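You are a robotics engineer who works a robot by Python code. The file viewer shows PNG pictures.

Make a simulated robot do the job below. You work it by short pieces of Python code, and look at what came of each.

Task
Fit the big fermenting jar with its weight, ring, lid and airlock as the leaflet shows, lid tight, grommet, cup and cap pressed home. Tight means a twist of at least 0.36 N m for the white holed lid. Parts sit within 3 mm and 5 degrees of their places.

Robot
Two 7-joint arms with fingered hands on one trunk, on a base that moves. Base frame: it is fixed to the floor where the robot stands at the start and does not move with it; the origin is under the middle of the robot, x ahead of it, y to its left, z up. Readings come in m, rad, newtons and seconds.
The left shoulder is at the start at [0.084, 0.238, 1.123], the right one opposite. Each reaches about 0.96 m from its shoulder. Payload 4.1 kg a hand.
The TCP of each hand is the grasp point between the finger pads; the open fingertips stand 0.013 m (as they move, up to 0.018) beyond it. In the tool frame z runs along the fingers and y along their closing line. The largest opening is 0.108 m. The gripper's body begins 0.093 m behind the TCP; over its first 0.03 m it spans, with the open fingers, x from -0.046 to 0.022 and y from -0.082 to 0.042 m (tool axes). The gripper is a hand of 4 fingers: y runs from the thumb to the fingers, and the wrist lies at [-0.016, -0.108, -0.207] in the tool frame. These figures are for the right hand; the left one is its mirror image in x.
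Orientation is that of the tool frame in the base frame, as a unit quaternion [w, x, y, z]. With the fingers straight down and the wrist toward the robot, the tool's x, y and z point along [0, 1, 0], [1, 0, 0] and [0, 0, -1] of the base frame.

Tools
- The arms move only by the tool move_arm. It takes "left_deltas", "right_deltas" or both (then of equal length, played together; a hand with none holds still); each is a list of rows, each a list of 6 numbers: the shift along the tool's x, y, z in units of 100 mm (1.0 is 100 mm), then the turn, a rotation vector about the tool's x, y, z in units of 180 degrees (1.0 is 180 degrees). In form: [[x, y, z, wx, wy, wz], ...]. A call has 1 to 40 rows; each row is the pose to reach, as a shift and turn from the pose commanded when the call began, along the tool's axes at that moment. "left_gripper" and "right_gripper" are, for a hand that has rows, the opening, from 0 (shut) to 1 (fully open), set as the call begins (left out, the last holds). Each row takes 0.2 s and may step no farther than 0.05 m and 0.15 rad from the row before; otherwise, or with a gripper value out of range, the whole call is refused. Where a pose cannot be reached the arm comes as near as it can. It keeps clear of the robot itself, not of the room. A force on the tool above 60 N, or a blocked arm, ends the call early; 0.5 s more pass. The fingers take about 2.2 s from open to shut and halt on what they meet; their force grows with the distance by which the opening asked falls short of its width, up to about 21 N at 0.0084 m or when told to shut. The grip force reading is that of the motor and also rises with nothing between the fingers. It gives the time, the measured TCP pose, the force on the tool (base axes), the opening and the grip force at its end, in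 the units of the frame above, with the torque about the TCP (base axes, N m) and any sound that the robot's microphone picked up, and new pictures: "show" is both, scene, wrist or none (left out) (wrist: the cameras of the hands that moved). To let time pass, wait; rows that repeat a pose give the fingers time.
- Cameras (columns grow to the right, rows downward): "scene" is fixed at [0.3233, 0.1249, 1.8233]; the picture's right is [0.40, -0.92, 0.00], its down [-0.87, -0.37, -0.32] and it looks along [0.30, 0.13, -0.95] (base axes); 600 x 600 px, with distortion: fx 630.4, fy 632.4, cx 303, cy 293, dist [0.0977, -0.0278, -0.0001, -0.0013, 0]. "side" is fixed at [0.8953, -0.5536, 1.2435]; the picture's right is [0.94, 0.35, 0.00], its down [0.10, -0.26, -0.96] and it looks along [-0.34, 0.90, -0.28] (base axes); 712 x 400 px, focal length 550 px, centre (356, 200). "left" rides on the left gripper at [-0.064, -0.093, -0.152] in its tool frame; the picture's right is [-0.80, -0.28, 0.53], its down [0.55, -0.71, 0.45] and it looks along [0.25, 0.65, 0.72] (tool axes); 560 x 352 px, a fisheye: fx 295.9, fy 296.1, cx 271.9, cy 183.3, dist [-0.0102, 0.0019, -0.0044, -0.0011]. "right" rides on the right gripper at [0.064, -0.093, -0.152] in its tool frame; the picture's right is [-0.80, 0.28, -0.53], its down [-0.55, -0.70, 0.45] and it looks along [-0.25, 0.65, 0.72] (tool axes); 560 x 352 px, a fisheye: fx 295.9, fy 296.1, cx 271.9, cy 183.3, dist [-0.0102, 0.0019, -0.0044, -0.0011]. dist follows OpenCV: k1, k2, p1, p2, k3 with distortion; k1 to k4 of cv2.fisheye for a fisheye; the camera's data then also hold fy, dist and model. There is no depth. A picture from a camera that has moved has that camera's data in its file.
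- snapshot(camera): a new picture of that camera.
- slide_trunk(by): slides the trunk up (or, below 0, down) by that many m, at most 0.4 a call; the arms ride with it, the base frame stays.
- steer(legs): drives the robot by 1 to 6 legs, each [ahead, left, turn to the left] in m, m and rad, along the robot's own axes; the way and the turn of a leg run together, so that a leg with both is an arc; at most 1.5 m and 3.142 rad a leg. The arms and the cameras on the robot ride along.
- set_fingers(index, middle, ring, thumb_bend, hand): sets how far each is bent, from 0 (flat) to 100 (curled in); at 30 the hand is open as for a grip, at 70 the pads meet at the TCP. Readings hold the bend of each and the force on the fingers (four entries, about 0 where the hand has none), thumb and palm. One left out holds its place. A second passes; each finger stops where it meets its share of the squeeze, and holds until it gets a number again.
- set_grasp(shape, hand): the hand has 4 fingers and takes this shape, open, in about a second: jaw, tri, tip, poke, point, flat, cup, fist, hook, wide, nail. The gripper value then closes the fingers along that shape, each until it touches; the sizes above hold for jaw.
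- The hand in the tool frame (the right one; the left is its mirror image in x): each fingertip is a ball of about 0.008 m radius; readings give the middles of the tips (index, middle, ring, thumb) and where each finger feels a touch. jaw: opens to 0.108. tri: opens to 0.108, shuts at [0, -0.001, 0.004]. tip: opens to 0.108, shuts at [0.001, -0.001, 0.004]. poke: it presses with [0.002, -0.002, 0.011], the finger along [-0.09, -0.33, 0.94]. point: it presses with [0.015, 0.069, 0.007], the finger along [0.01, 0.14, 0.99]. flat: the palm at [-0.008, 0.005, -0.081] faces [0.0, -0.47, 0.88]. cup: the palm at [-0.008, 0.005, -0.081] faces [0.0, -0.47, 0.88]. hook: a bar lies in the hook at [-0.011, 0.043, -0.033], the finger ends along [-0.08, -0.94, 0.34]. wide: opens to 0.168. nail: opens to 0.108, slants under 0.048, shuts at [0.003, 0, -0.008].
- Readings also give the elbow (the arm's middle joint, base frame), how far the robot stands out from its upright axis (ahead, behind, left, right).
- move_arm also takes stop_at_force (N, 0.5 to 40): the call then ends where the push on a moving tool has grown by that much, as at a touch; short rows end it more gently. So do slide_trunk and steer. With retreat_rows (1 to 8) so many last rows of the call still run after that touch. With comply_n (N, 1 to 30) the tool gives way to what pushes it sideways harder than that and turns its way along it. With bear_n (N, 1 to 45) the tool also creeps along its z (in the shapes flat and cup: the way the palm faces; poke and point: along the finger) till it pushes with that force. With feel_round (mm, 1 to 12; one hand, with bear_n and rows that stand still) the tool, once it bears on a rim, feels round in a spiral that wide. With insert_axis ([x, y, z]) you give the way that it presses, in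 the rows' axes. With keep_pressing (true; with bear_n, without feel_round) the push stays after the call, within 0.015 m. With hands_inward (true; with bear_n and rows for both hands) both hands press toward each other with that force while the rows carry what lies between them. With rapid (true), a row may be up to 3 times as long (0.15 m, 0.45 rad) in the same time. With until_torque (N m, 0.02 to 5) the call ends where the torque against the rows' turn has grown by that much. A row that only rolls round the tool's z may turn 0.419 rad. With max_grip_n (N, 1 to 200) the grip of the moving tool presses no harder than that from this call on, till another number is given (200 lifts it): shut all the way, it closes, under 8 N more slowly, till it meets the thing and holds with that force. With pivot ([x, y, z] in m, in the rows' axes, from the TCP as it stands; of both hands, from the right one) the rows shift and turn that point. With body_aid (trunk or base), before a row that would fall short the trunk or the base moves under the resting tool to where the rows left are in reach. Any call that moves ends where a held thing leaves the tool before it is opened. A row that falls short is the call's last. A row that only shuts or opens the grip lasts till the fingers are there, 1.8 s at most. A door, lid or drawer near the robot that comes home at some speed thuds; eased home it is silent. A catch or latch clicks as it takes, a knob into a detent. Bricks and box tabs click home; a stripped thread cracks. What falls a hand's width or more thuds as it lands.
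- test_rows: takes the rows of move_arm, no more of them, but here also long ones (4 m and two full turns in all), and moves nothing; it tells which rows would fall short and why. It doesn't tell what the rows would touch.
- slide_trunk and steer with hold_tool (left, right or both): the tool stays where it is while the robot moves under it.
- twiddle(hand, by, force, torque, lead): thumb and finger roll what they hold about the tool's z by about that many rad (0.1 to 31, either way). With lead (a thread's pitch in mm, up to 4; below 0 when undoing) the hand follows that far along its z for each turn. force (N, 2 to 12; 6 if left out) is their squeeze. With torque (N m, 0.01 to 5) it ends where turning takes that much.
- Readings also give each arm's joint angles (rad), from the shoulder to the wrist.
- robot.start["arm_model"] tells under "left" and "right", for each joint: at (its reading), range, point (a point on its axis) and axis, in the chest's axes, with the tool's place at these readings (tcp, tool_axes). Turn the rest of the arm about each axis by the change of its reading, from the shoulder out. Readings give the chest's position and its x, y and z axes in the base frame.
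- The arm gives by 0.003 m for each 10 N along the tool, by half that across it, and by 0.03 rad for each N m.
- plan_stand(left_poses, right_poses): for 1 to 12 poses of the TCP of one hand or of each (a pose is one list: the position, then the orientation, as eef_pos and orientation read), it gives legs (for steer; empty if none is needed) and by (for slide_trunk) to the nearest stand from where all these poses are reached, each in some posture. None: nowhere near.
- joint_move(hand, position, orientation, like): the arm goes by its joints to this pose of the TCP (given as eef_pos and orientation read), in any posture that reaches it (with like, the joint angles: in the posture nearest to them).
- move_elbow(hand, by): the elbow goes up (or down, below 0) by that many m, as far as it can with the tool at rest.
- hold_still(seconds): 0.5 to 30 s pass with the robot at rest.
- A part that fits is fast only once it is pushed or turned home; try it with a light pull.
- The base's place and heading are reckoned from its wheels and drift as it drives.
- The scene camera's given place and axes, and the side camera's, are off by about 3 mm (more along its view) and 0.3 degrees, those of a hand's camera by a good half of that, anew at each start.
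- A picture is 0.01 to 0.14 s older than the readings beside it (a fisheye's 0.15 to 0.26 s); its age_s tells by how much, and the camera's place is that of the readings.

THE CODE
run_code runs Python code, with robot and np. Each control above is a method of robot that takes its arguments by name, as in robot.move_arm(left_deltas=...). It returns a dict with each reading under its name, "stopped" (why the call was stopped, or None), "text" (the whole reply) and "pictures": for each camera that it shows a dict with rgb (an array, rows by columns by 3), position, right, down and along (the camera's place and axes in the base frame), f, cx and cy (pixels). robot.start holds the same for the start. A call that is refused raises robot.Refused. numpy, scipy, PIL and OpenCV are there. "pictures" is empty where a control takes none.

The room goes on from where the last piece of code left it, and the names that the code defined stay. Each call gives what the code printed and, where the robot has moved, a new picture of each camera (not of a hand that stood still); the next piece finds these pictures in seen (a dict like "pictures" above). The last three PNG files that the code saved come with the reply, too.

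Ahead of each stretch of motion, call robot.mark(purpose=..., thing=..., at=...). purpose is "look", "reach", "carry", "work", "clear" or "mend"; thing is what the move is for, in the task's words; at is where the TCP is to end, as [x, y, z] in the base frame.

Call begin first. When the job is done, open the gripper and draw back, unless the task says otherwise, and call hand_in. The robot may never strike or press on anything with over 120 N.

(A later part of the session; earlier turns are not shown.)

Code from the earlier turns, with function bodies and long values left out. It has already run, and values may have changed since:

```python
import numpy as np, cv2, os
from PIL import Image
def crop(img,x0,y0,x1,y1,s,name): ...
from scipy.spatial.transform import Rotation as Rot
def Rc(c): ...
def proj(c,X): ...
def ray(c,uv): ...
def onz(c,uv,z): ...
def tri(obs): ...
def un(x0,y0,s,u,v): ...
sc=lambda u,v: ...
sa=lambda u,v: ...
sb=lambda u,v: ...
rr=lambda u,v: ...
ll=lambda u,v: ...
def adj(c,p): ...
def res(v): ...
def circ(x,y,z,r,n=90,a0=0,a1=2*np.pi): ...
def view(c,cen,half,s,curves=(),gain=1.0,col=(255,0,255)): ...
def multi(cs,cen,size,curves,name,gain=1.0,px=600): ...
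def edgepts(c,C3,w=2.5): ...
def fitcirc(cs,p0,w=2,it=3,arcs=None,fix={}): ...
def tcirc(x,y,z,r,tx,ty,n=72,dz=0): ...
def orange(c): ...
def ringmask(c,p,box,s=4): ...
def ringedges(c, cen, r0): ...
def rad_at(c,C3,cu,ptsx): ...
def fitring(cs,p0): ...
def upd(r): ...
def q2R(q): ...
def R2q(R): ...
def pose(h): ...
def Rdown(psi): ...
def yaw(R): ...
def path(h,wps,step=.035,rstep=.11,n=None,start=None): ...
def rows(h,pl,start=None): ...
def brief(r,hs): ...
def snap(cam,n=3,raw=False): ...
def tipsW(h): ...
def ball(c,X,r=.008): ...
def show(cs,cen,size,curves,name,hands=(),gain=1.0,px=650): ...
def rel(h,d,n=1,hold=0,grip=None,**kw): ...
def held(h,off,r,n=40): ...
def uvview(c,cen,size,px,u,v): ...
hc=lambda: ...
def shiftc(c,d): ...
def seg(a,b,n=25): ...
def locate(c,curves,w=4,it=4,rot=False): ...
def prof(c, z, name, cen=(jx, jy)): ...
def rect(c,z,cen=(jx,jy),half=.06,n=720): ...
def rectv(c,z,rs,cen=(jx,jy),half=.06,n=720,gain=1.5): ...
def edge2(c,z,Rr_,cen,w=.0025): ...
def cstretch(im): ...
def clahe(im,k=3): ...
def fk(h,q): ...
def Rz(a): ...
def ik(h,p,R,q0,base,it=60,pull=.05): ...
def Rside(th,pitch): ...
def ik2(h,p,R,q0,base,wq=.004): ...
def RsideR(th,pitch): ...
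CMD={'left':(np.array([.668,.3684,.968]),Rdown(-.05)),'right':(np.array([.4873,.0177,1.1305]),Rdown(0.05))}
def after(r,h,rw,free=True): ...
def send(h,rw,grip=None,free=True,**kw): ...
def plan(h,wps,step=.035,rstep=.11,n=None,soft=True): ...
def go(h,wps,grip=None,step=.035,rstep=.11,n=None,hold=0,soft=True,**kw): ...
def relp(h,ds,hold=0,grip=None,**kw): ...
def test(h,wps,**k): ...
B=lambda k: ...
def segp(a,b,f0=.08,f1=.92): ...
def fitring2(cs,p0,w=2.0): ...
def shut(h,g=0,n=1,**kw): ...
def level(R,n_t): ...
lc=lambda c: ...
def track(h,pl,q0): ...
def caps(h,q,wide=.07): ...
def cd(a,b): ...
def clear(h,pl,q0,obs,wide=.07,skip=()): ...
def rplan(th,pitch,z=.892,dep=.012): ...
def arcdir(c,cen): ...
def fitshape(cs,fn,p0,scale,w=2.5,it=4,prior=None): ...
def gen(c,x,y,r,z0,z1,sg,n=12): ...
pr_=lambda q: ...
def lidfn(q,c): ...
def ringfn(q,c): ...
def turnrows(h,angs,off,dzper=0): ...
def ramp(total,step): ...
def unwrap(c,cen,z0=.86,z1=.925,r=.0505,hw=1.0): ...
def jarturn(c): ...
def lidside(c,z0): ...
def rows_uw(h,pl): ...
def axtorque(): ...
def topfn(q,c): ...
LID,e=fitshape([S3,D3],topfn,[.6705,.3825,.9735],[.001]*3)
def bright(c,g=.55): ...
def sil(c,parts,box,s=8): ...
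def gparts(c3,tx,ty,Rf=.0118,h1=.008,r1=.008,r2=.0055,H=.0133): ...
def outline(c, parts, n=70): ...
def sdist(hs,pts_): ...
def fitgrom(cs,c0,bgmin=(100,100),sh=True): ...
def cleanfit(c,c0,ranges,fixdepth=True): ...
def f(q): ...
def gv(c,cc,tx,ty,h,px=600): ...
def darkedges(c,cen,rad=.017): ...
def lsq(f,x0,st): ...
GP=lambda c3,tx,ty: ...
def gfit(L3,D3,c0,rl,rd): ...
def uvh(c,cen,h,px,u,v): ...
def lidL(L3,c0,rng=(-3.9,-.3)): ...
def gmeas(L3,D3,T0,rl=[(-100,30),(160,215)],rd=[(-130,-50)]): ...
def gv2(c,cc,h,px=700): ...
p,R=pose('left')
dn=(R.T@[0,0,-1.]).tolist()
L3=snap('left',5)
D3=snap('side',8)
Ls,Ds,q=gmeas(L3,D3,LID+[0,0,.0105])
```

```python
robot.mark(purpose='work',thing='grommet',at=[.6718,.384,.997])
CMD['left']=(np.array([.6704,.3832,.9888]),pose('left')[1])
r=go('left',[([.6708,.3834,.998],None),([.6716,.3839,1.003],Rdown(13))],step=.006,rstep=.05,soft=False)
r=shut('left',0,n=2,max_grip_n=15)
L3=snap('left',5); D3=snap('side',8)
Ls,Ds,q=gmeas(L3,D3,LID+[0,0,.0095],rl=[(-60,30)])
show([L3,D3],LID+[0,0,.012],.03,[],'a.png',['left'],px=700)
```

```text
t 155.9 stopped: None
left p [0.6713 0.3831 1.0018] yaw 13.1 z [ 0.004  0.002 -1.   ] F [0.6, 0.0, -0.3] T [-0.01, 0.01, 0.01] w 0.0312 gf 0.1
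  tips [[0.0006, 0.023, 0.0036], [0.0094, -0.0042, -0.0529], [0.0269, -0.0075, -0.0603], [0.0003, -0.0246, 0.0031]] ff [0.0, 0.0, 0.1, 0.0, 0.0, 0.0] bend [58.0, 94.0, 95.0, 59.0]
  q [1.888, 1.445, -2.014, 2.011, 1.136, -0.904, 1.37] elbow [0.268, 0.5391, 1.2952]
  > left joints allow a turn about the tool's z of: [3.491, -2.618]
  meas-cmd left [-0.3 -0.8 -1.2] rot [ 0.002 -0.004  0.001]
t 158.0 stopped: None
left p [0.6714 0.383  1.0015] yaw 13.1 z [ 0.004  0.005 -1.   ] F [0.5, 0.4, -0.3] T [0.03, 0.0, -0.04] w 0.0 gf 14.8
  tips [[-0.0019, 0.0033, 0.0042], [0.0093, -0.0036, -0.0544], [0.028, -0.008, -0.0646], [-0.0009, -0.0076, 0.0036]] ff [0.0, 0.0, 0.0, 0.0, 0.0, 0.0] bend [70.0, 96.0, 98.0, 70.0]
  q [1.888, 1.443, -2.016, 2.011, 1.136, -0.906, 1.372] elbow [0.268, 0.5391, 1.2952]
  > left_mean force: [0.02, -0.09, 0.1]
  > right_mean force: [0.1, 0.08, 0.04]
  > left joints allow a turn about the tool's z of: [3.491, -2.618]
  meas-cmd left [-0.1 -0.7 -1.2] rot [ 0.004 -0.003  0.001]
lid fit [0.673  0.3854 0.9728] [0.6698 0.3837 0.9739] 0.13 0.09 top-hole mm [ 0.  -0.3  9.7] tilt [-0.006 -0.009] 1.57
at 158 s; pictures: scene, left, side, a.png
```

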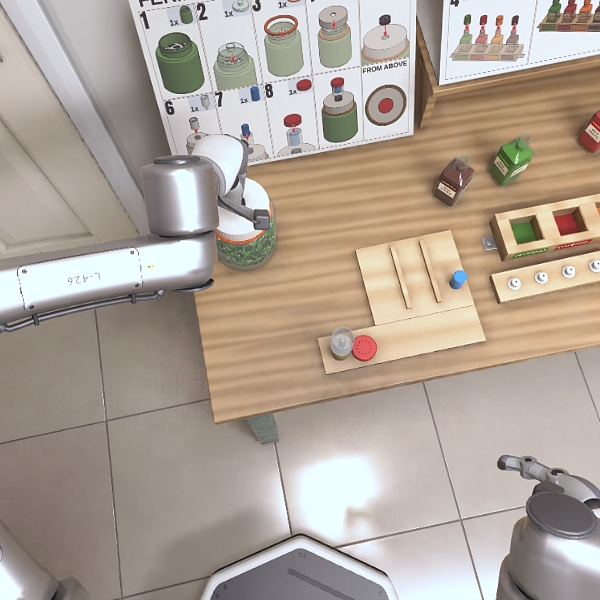

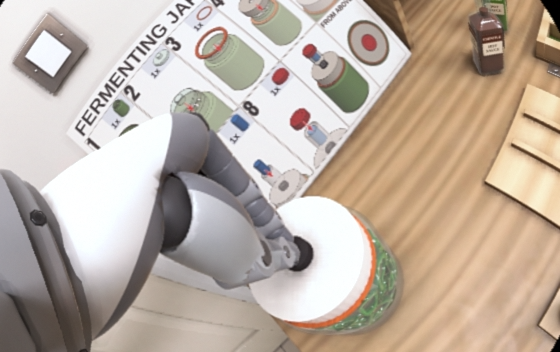

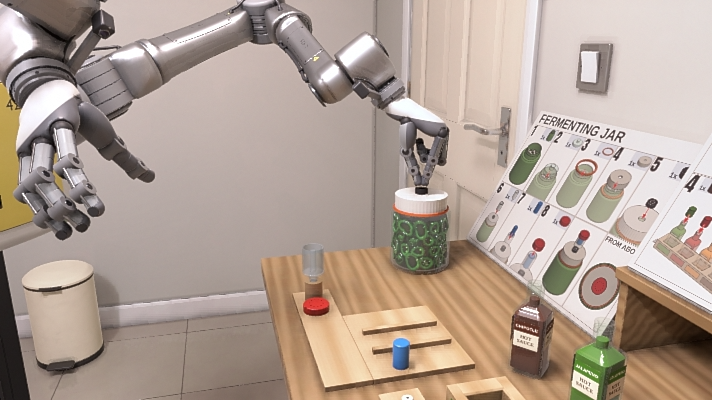

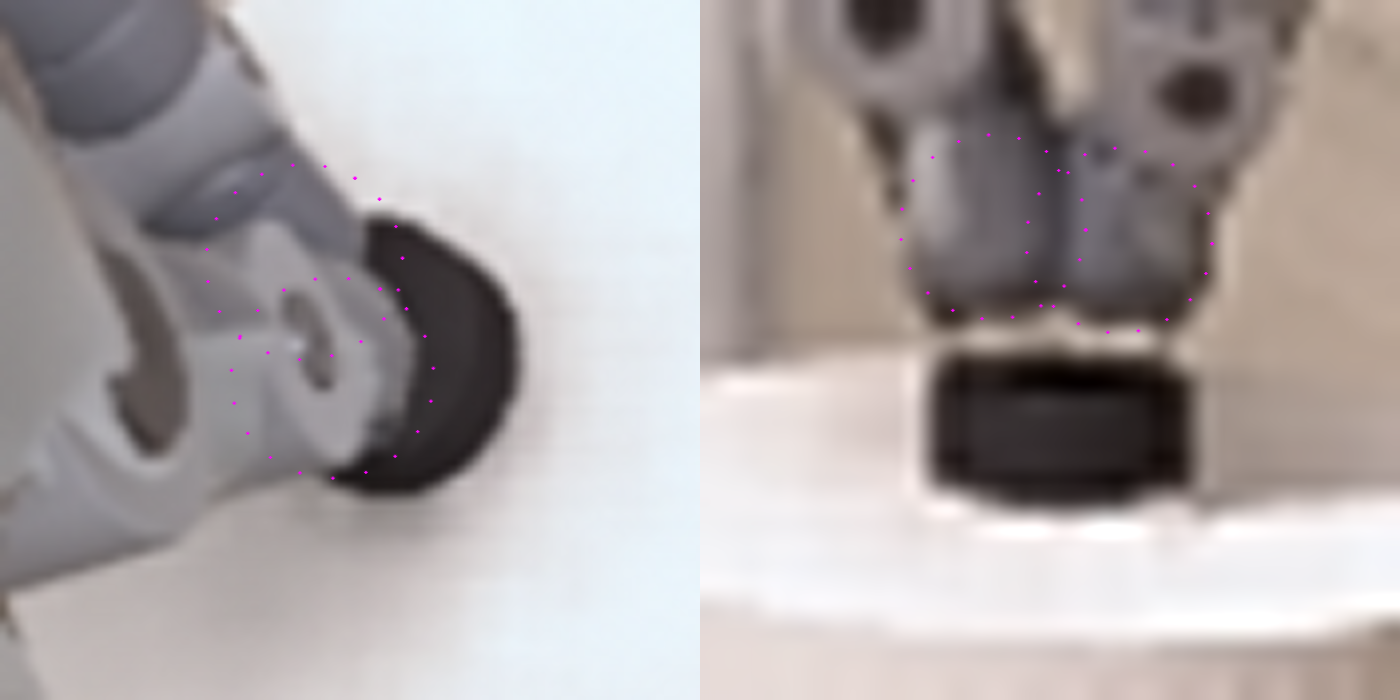

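```python
R=CMD['left'][1]; dl=R@[.0016,.0004,0]
r=relp('left',[[dl[0],dl[1],-.001],[dl[0],dl[1],-.003]],hold=6,bear_n=20)
print(r['text'])
L3=snap('left',5); D3=snap('side',8)
show([L3,D3],LID+[0,0,.012],.03,[],'a.png',[],px=700)
```

```text
t 160.1 stopped: None
left p [0.6708 0.385  0.9974] yaw 13.1 z [ 0.01 -0.   -1.  ] F [-2.1, 2.1, 20.6] T [-0.1, 0.12, 0.0] w 0.0 gf 14.6
  tips [[-0.0032, 0.0038, 0.0039], [0.0089, -0.0029, -0.0634], [0.0274, -0.0048, -0.0715], [-0.0008, -0.0059, 0.0024]] ff [0.1, 0.1, 0.0, 0.0, 31.7, 0.0] bend [70.0, 100.0, 100.0, 70.0]
  q [1.866, 1.443, -2.011, 2.005, 1.117, -0.89, 1.379] elbow [0.2725, 0.5421, 1.2939]
  > left_mean force: [-2.31, 2.13, 19.89]
  > left_touch: [-, -, -, [-0.0033, -0.006, 0.0085]]
  > right_mean force: [0.03, 0.19, -0.07]
  > left joints allow a turn about the tool's z of: [3.491, -2.618]
  > heard: snap
  meas-cmd left [-0.7 -0.2 -2. ] rot [-0.002 -0.008  0.001]
t: 160.1
left_eef_pos: [0.6708, 0.385, 0.9974]
left_orientation: [0.004, 0.622, 0.783, 0.003]
left_contact_force: [-2.1, 2.1, 20.6]
left_mean force: [-2.31, 2.13, 19.89]
left_torque: [-0.1, 0.12, 0.0]
left_grip_width: 0.0
left_grasp_force: 14.6
left_shape: tip
left_bend: [70.0, 100.0, 100.0, 70.0]
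left_finger forces: [0.1, 0.1, 0.0, 0.0, 31.7, 0.0]
left_fingertips: [[-0.0032, 0.0038, 0.0039], [0.0089, -0.0029, -0.0634], [0.0274, -0.0048, -0.0715], [-0.0008, -0.0059, 0.0024]]
left_touch: [-, -, -, [-0.0033, -0.006, 0.0085]]
left_joint angles: [1.866, 1.443, -2.011, 2.005, 1.117, -0.89, 1.379]
left_elbow: [0.2725, 0.5421, 1.2939]
right_eef_pos: [0.4976, -0.1333, 1.0884]
right_orientation: [-0.066, 0.923, 0.174, 0.336]
right_contact_force: [0.8, 0.1, -0.1]
right_mean force: [0.03, 0.19, -0.07]
right_torque: [0.0, 0.01, 0.0]
right_grip_width: 0.1503
right_grasp_force: 0.1
right_shape: wide
right_bend: [18.0, 19.0, 17.0, 0.0]
right_finger forces: [0.0, 0.1, 0.1, 0.0, 0.0, 0.1]
right_fingertips: [[0.009, 0.0833, -0.0109], [-0.0101, 0.0836, -0.011], [-0.0271, 0.0842, -0.015], [-0.0095, -0.0818, -0.0113]]
right_joint angles: [2.135, 0.965, -1.607, 2.325, -1.803, 1.737, 0.019]
right_elbow: [0.3597, -0.3837, 1.3847]
left joints allow a turn about the tool's z of: [3.491, -2.618]
trunk travel left (down, up): [-0.633, 0.307]
robot x, y, heading: [0.0014, -0.0012, -0.004]
stands out: [0.718, 0.289, 0.626, 0.453]
chest position: [0.001, 0.0003, 1.1267]
chest axes: [[1.0, 0.0, -0.0011], [0.0, 1.0, 0.0], [0.0011, 0.0, 1.0]]
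heard: snap
at 160 s; pictures: scene, left, side, a.png
```

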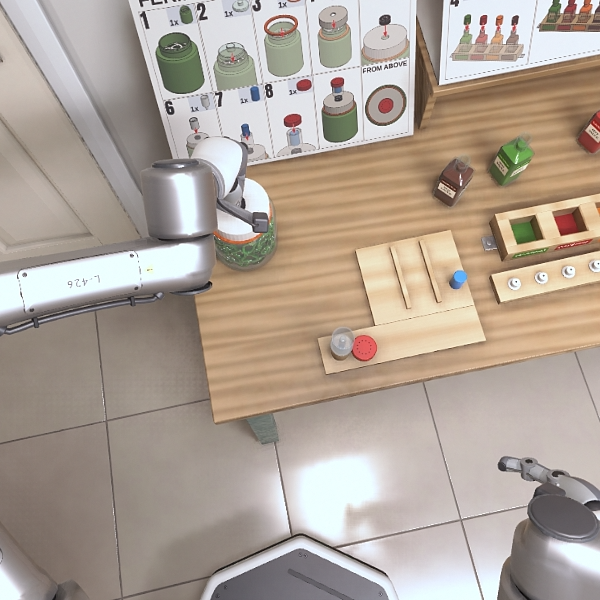

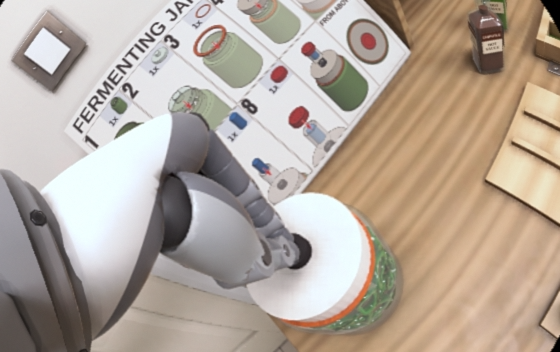

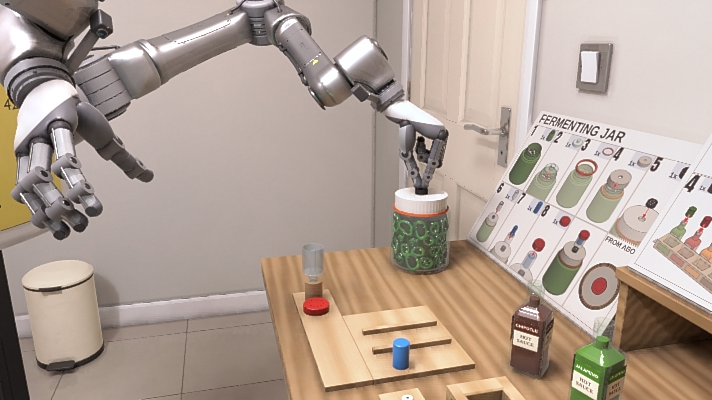

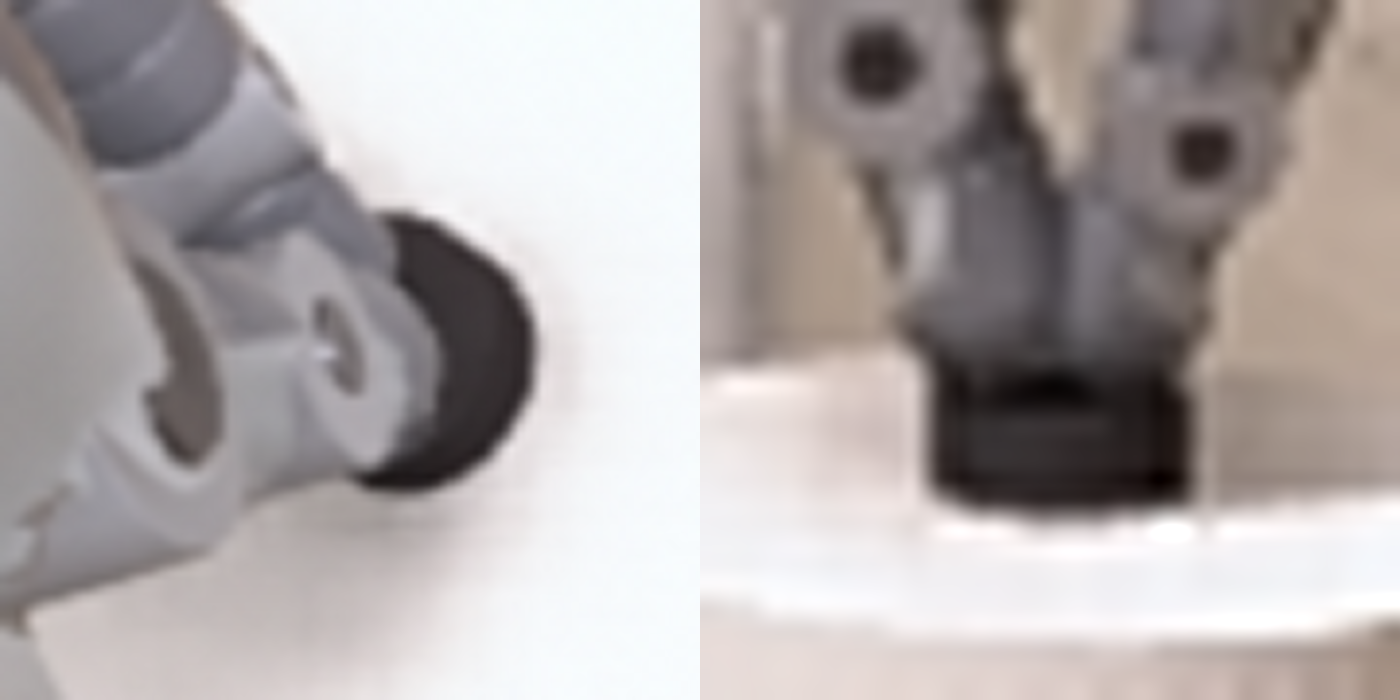

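```python
robot.mark(purpose='clear',thing='grommet',at=[.665,.372,1.025])
CMD['left']=(np.array([.671,.385,.9925]),Rdown(13))
r=go('left',[([.671,.385,1.008],None),([.664,.372,1.025],Rdown(9))],step=.015,soft=False)
CUP=np.array([.5557,.166,.934]); Rc_=Rdown(-35); tc=np.r_[CUP[:2],.9215]-Rc_@[.0005,.001,0]+[.001,0,0]
robot.mark(purpose='reach',thing='airlock cup',at=tc.tolist())
r=upd(robot.set_grasp(shape='tri',hand='left')); brief(r,['left'])
CMD['left']=(pose('left')[0],CMD['left'][1])
D3=snap('side',8); S3=snap('scene',5); L3=snap('left')
Ls,Ds,q=gmeas(L3,D3,LID+[0,0,.0085],rl=[(-100,60)])
wp=[([.60,.26,1.015],Rdown(-18)),(tc+[.002,.005,.05],Rc_),(tc+[0,0,.02],Rc_),(tc,Rc_)]
test('left',wp)
r=go('left',wp,grip=.052/.108,step=.03,hold=1)
L3=snap('left'); D3=snap('side',8)
cc=[circ(*CUP,.0163,30),circ(CUP[0],CUP[1],.892,.0163,30)]
show([L3,D3],CUP-[0,0,.02],.055,cc,'a.png',['left'],px=750)
```

```text
t 161.6 stopped: None
left p [0.6637 0.374  1.0192] yaw 8.8 z [ 0.002 -0.004 -1.   ] F [-0.4, -0.3, -0.1] T [0.03, 0.01, -0.02] w 0.0 gf 15.0
  tips [[-0.0019, 0.0033, 0.0038], [0.0089, -0.0029, -0.0634], [0.0274, -0.0048, -0.0715], [-0.0011, -0.0069, 0.0029]] ff [0.0, 0.0, 0.0, 0.0, 0.1, 0.1] bend [70.0, 100.0, 100.0, 71.0]
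  q [1.909, 1.47, -1.981, 2.033, 1.192, -0.902, 1.274] elbow [0.2605, 0.545, 1.2997]
  > left joints allow a turn about the tool's z of: [3.491, -2.618]
  meas-cmd left [-0.3  2.  -5.8] rot [-0.004 -0.002 -0.004]
t 162.5 stopped: None
left p [0.6638 0.3741 1.0189] yaw 8.9 z [ 0.002 -0.004 -1.   ] F [0.1, 0.2, -0.5] T [-0.03, 0.0, -0.01] w 0.101 gf 0.0
  tips [[-0.0077, 0.0586, 0.0055], [0.0114, 0.0521, 0.0049], [0.0273, -0.0066, -0.063], [0.0065, -0.057, 0.0035]] ff [0.0, 0.1, 0.0, 0.0, 0.0, 0.1] bend [32.0, 37.0, 96.0, 30.0]
  q [1.909, 1.47, -1.981, 2.033, 1.192, -0.902, 1.274] elbow [0.2605, 0.545, 1.2997]
lid fit [0.6736 0.3842 0.9722] [0.6698 0.3837 0.9738] 0.11 0.1 top-hole mm [0.  0.1 8.8] tilt [ 0.003 -0.004] 0.17
every row is in reach
left fingertips at the last pose, as now bent (base frame): [[0.601, 0.123, 0.917], [0.607, 0.142, 0.918], [0.566, 0.191, 0.983], [0.513, 0.204, 0.919]]
t 165.6 stopped: None
left p [0.558  0.1648 0.9213] yaw -34.8 z [ 0.  0. -1.] F [0.9, -0.2, 0.0] T [0.03, -0.01, 0.03] w 0.0512 gf 0.1
  tips [[-0.0082, 0.0346, 0.0032], [0.0086, 0.0334, 0.0038], [0.0271, -0.0077, -0.0591], [0.0027, -0.0341, 0.0031]] ff [0.1, 0.0, 0.0, 0.0, 0.1, 0.0] bend [51.0, 51.0, 95.0, 51.0]
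  q [1.705, 1.295, -1.934, 2.356, 0.806, -0.668, 1.211] elbow [0.324, 0.5194, 1.2614]
  > left joints allow a turn about the tool's z of: [0.349, -1.92]
  meas-cmd left [ 2.4 -1.4 -0.2] rot [-0.    -0.     0.003]
at 166 s; pictures: scene, left, side, a.png
```

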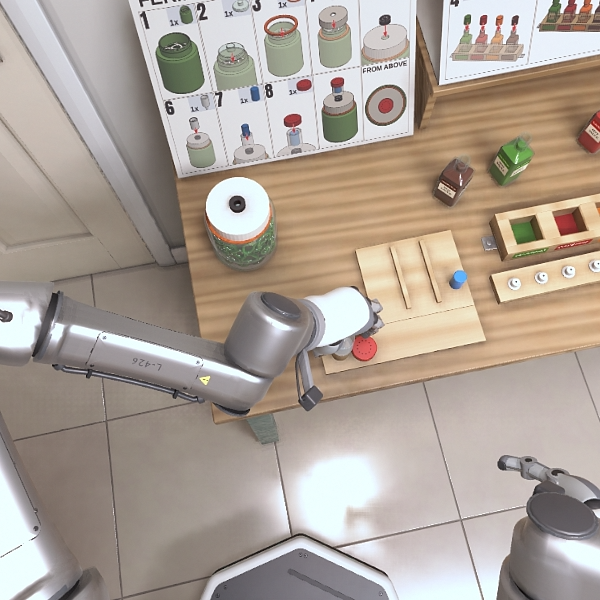

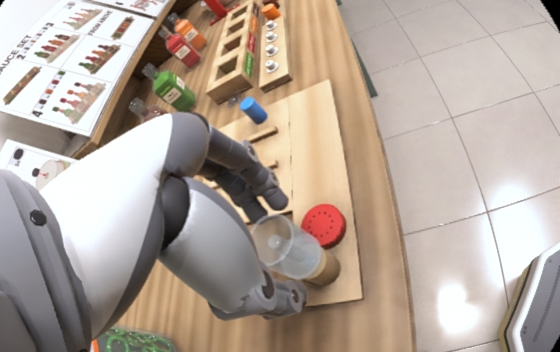

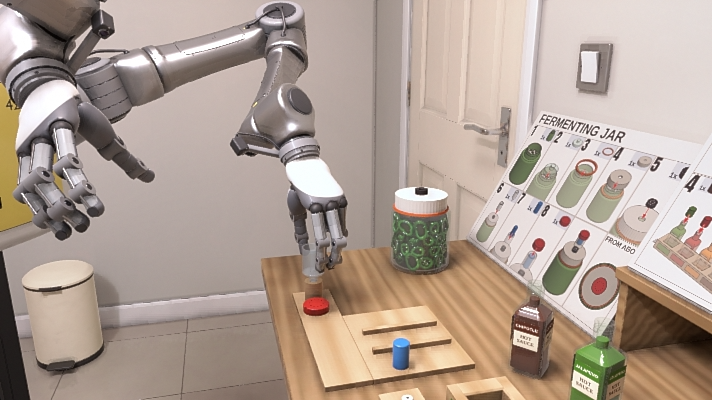

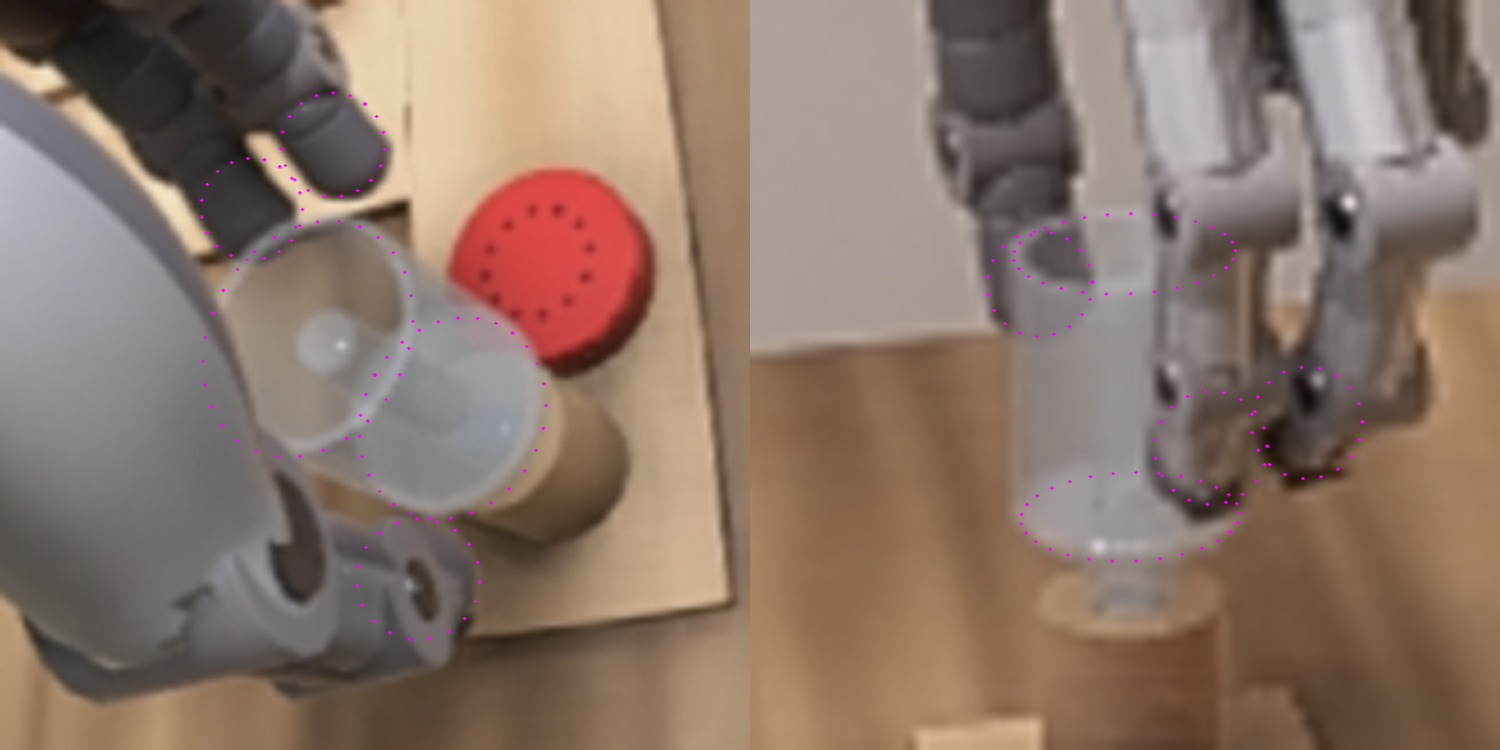

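```python
R=CMD['left'][1]; dl=R@[-.0005,-.0022,0]
r=relp('left',[dl])
r=shut('left',0,n=3,max_grip_n=16,free=False)
robot.mark(purpose='carry',thing='airlock cup',at=[LID[0],LID[1],1.03])
r=relp('left',[[0,0,z] for z in(.003,.008,.015,.024,.033,.040,.043)],hold=1)
L3=snap('left'); D3=snap('side',8); p,R=pose('left')
show([L3,D3],p-[0,0,.02],.05,[],'a.png',[],px=750,gain=1.5)
```

```text
t 166.0 stopped: None
left p [0.556  0.1654 0.921 ] yaw -34.8 z [ 0.  0. -1.] F [0.5, -0.8, -0.3] T [-0.02, 0.01, 0.02] w 0.0512 gf 0.2
  tips [[-0.0082, 0.0346, 0.0032], [0.0086, 0.0334, 0.0038], [0.0271, -0.0077, -0.0591], [0.0027, -0.0341, 0.0031]] ff [0.1, 0.0, 0.0, 0.0, 0.0, 0.1] bend [51.0, 51.0, 95.0, 51.0]
  q [1.702, 1.299, -1.932, 2.363, 0.799, -0.672, 1.213] elbow [0.3238, 0.5199, 1.2581]
  > left joints allow a turn about the tool's z of: [0.349, -1.92]
  meas-cmd left [ 1.9 -1.3 -0.4] rot [-0.    -0.     0.002]
t 167.9 stopped: None
left p [0.555  0.1642 0.9225] yaw -34.8 z [ 0.  0. -1.] F [-0.4, 1.3, 0.4] T [-0.02, -0.02, -0.02] w 0.0253 gf 16.3
  tips [[-0.0095, 0.0205, 0.0044], [0.0099, 0.0191, 0.0042], [0.027, -0.0085, -0.065], [0.0007, -0.0224, 0.0025]] ff [6.8, 7.3, 0.0, 0.0, 14.9, 0.0] bend [61.0, 61.0, 98.0, 59.0]
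  q [1.703, 1.3, -1.932, 2.365, 0.801, -0.674, 1.215] elbow [0.3238, 0.5199, 1.2581]
  > left_mean force: [-0.04, -0.04, 0.0]
  > left_touch: [[-0.0066, 0.0146, 0.0039], [0.0076, 0.0155, 0.0049], -, [0.0009, -0.016, 0.0026]]
  > right_mean force: [-0.02, 0.07, -0.12]
  > left joints allow a turn about the tool's z of: [0.349, -1.92]
  meas-cmd left [ 0.4 -2.2  1.2] rot [-0.    -0.     0.002]
t 170.0 stopped: None
left p [0.5555 0.1662 0.9643] yaw -34.8 z [ 0.  0. -1.] F [0.2, -0.5, -0.1] T [0.02, 0.03, 0.01] w 0.0247 gf 15.5
  tips [[-0.0102, 0.0189, 0.0044], [0.0099, 0.0191, 0.0042], [0.0275, -0.0039, -0.0703], [0.0007, -0.0224, 0.0025]] ff [7.1, 7.3, 0.1, 0.1, 14.7, 0.0] bend [61.0, 62.0, 100.0, 59.0]
  q [1.82, 1.335, -1.922, 2.382, 0.979, -0.684, 1.126] elbow [0.306, 0.5203, 1.2865]
  > left_touch: [[-0.0061, 0.0155, 0.0044], [0.0077, 0.0134, 0.004], -, [0.0008, -0.0165, 0.003]]
  > left joints allow a turn about the tool's z of: [0.349, -2.967]
  meas-cmd left [ 0.9 -0.2 -0. ] rot [-0.    -0.     0.002]
at 170 s; pictures: scene, left, side, a.png
```

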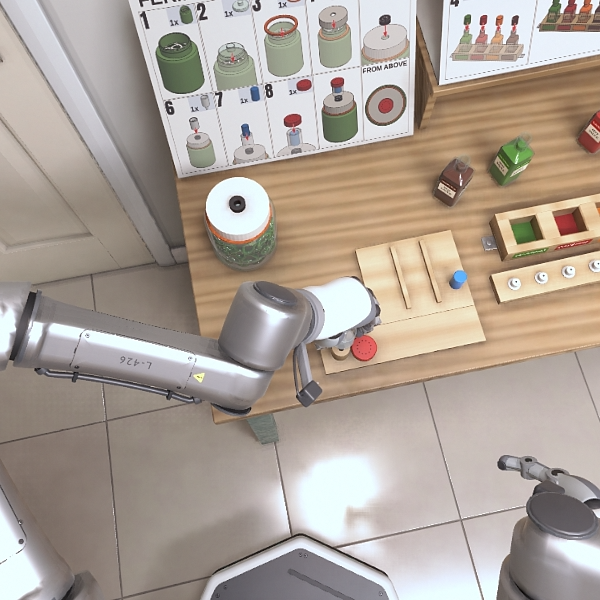

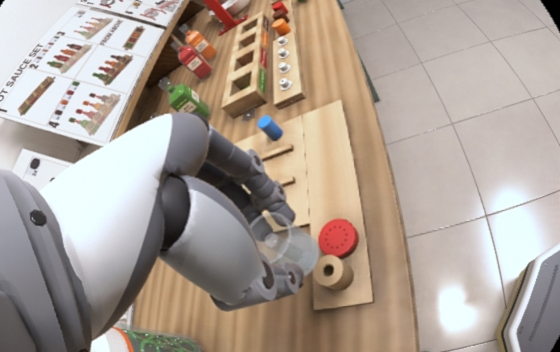

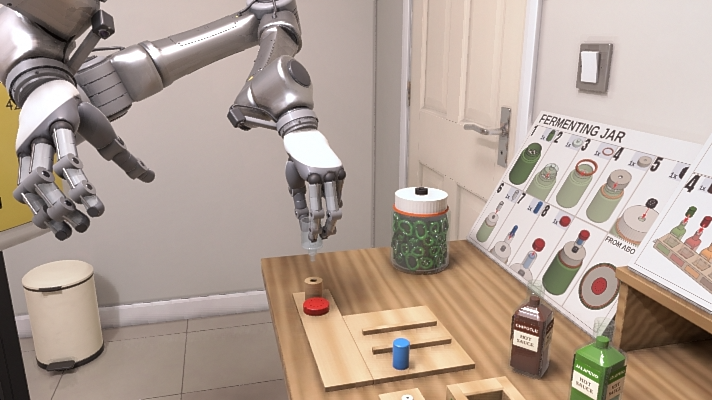

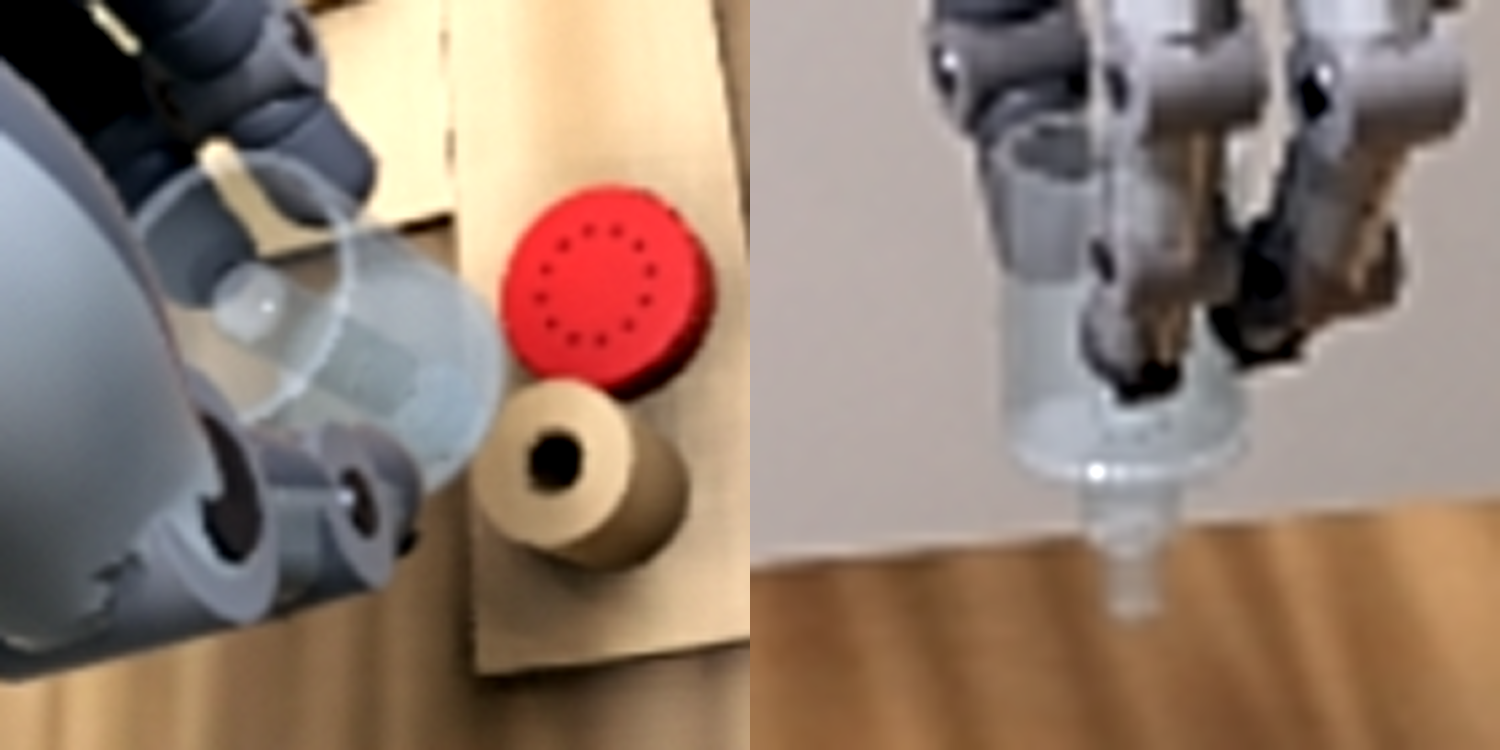

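```python
COFF=np.array([.0005,-.001,-.0125])   # rim centre in the tool
Rj=Rdown(-22); GT=LID+[0,0,.0088]
tj=GT+[.0015,.0003,.007+.066]-Rj@COFF; print(tj)
wp=[([.575,.205,1.03],None),([.645,.335,1.068],Rdown(-25)),(tj+[-.003,-.005,.012],Rj),(tj,Rj)]
r=go('left',wp,step=.03,hold=2)
L3=snap('left',6); D3=snap('side',10); p,R=pose('left')
def cupc(rim,tx=0,ty=0):
    M=Rot.from_rotvec([tx,ty,0]).as_matrix(); T=lambda r,z,n=30:circ(0,0,z,r,n)@M.T+rim
    return [T(.0163,0),T(.0163,-.042),T(.0037,-.066,10),T(.006,-.054,12)]
show([L3,D3],p-[0,0,.025],.055,cupc(p+R@COFF)+[circ(*GT,.0118,24),circ(*LID,.0472,60)],'a.png',[],px=750,gain=1.4)
show([L3,D3],p-[0,0,.025],.055,[],'b.png',[],px=750,gain=1.6)
```

```text
[0.67289692 0.38338557 1.04331957]
t 173.5 stopped: None
left p [0.6747 0.3814 1.0451] yaw -22.2 z [ 0.  0. -1.] F [0.5, -0.5, -0.4] T [0.02, 0.0, -0.01] w 0.0248 gf 15.8
  tips [[-0.0102, 0.0189, 0.0044], [0.0099, 0.0191, 0.0042], [0.0275, -0.0039, -0.0703], [0.0007, -0.0224, 0.0025]] ff [7.5, 7.5, 0.0, 0.1, 14.8, 0.0] bend [61.0, 62.0, 100.0, 59.0]
  q [1.974, 1.487, -1.976, 1.857, 1.754, -0.698, 0.319] elbow [0.2523, 0.5455, 1.3131]
  > left_mean force: [-0.03, -0.03, -0.19]
  > left_touch: [[-0.007, 0.015, 0.0037], [0.0079, 0.0143, 0.0039], -, [0.0017, -0.0174, 0.0036]]
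  > right_mean force: [-0.11, -0.18, -0.15]
  > left joints allow a turn about the tool's z of: [1.92, -3.316]
  meas-cmd left [ 1.8 -2.   1.8] rot [-0.    -0.    -0.003]
at 174 s; pictures: scene, left, side, a.png, b.png
```

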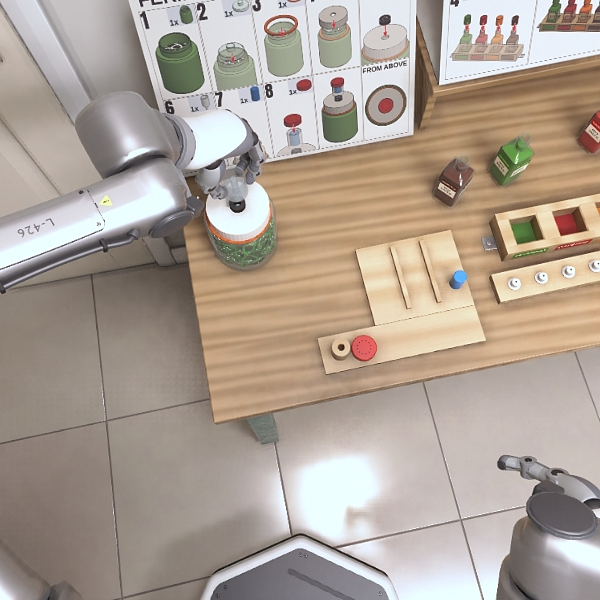

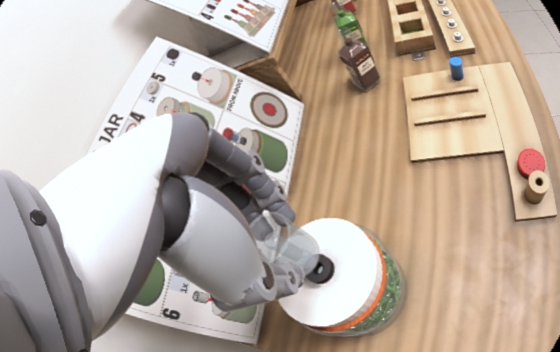

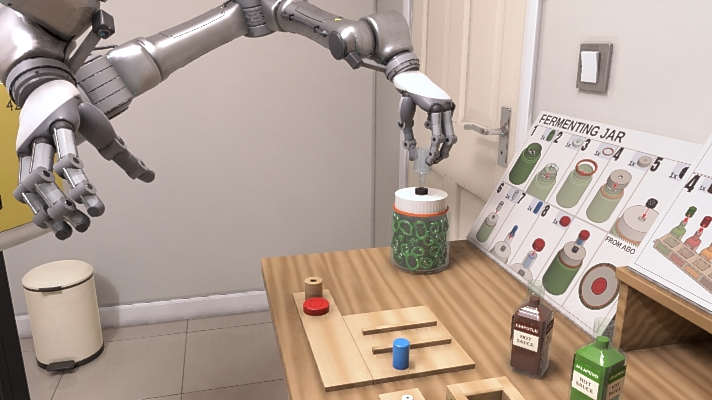

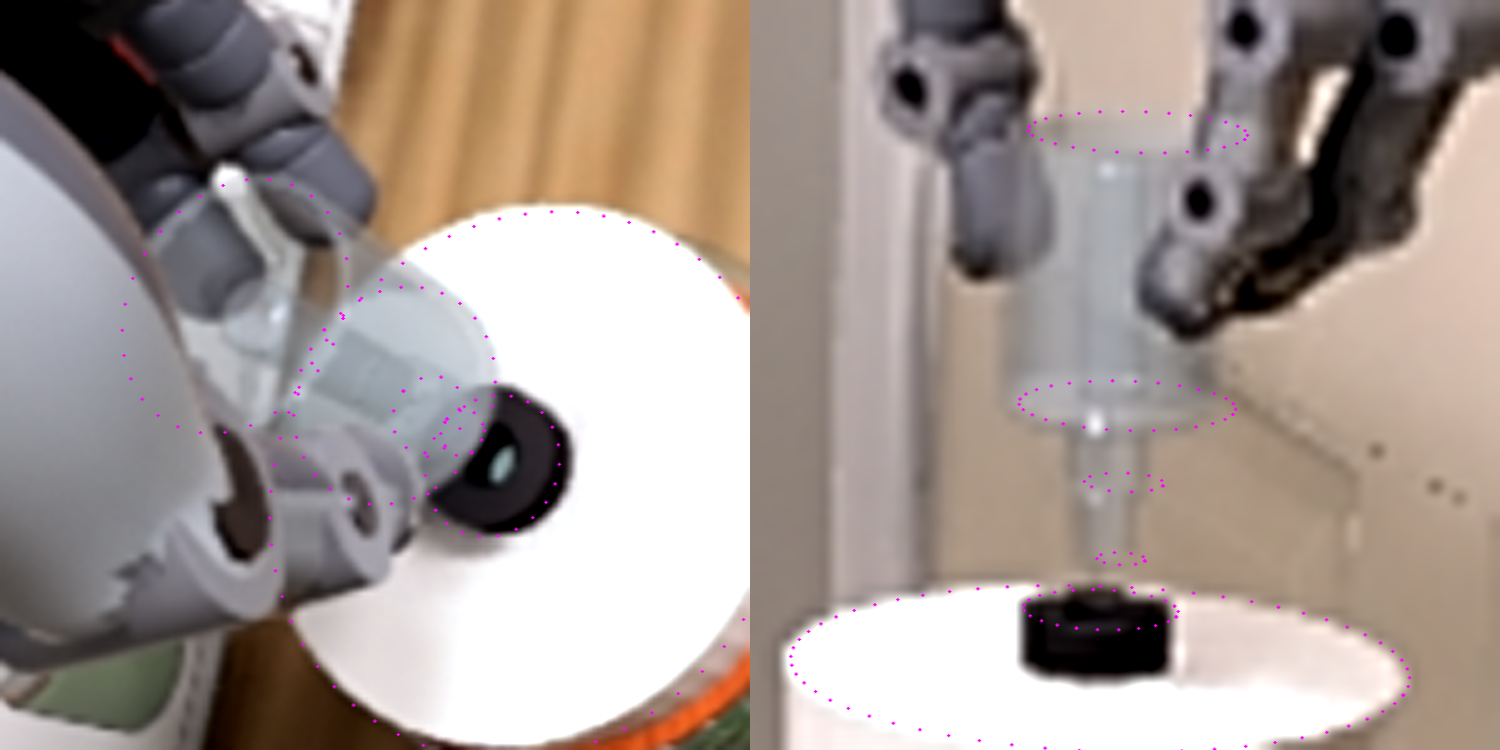

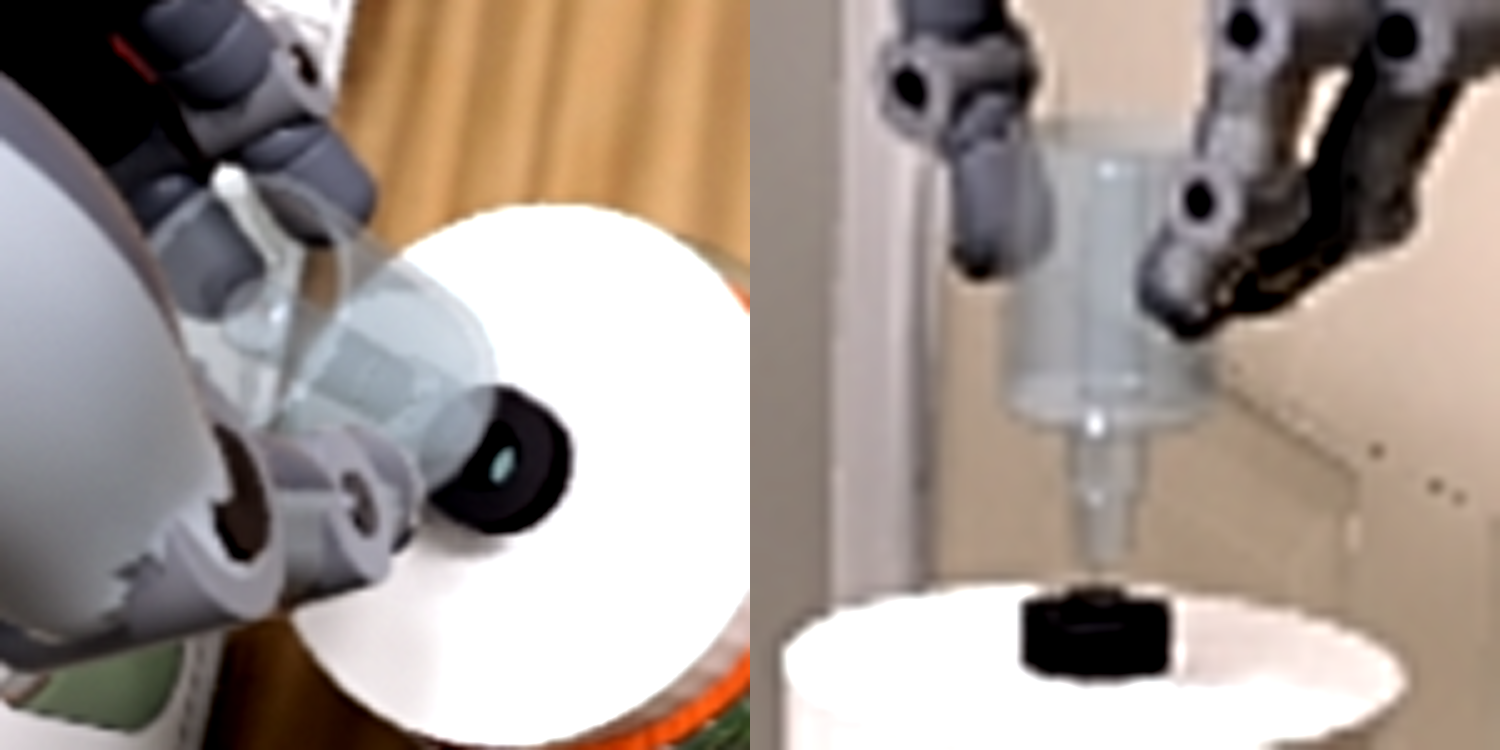

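```python
print(lidL(L3,LID)[0])
print(CMD['left'], pose('left'))
```

```text
(array([0.67316186, 0.38342078, 0.97294783]), np.float64(0.10465479942275972))
(array([0.67334769, 0.38288918, 1.04376468]), array([[ 3.75314363e-01,  9.26897583e-01,  2.91572696e-20],
       [ 9.26897583e-01, -3.75314363e-01,  1.34220922e-19],
       [-1.37359909e-19,  3.39306517e-22, -1.00000000e+00]])) (array([0.6747, 0.3814, 1.0451]), array([[ 0.37743636,  0.92603553,  0.        ],
       [ 0.92603553, -0.37743636,  0.        ],
       [ 0.        ,  0.        , -1.        ]]))
at 174 s; pictures: none, as the robot has not moved
```

```python
L3=snap('left',6); D3=snap('side',8); S3=snap('scene',6)
p,R=pose('left')
print(L3['position'], Rc(L3))
rim=p+R@np.array([.0005,-.001,-.0125]); print('rim',rim)
lL=lidL(L3,LID)[0]; print(lL)
lL=lL[0]
gt=lL+[0,0,.0088]
a=view(L3,gt+[0,0,.012],40,9,[],1.3); b=view(L3,gt+[0,0,.012],40,9,cupc(rim)+[circ(*gt,.0045,20),circ(*gt,.006,20)],1.3)
Image.fromarray(np.hstack([a,b])).save('a.png')
a=view(D3,GT+[0,0,.025],40,9,[],1.8); b=view(S3,GT+[0,0,.025],40,9,[],1.3)
Image.fromarray(np.hstack([a,b])).save('b.png')
Image.fromarray(cv2.resize(L3['rgb'],None,fx=2,fy=2,interpolation=cv2.INTER_CUBIC)).save('c.png')
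```

```text
[0.56301152 0.35775064 1.1968019 ] [[-0.5622743  -0.6332024  -0.53188564]
 [-0.44431707  0.7737877  -0.45148082]
 [ 0.69744531 -0.0175302  -0.71642357]]
rim [0.67396268 0.38224045 1.0576    ]
(array([0.67302781, 0.38337728, 0.97317232]), np.float64(0.10020942781476559))
at 174 s; pictures: a.png, b.png, c.png
```

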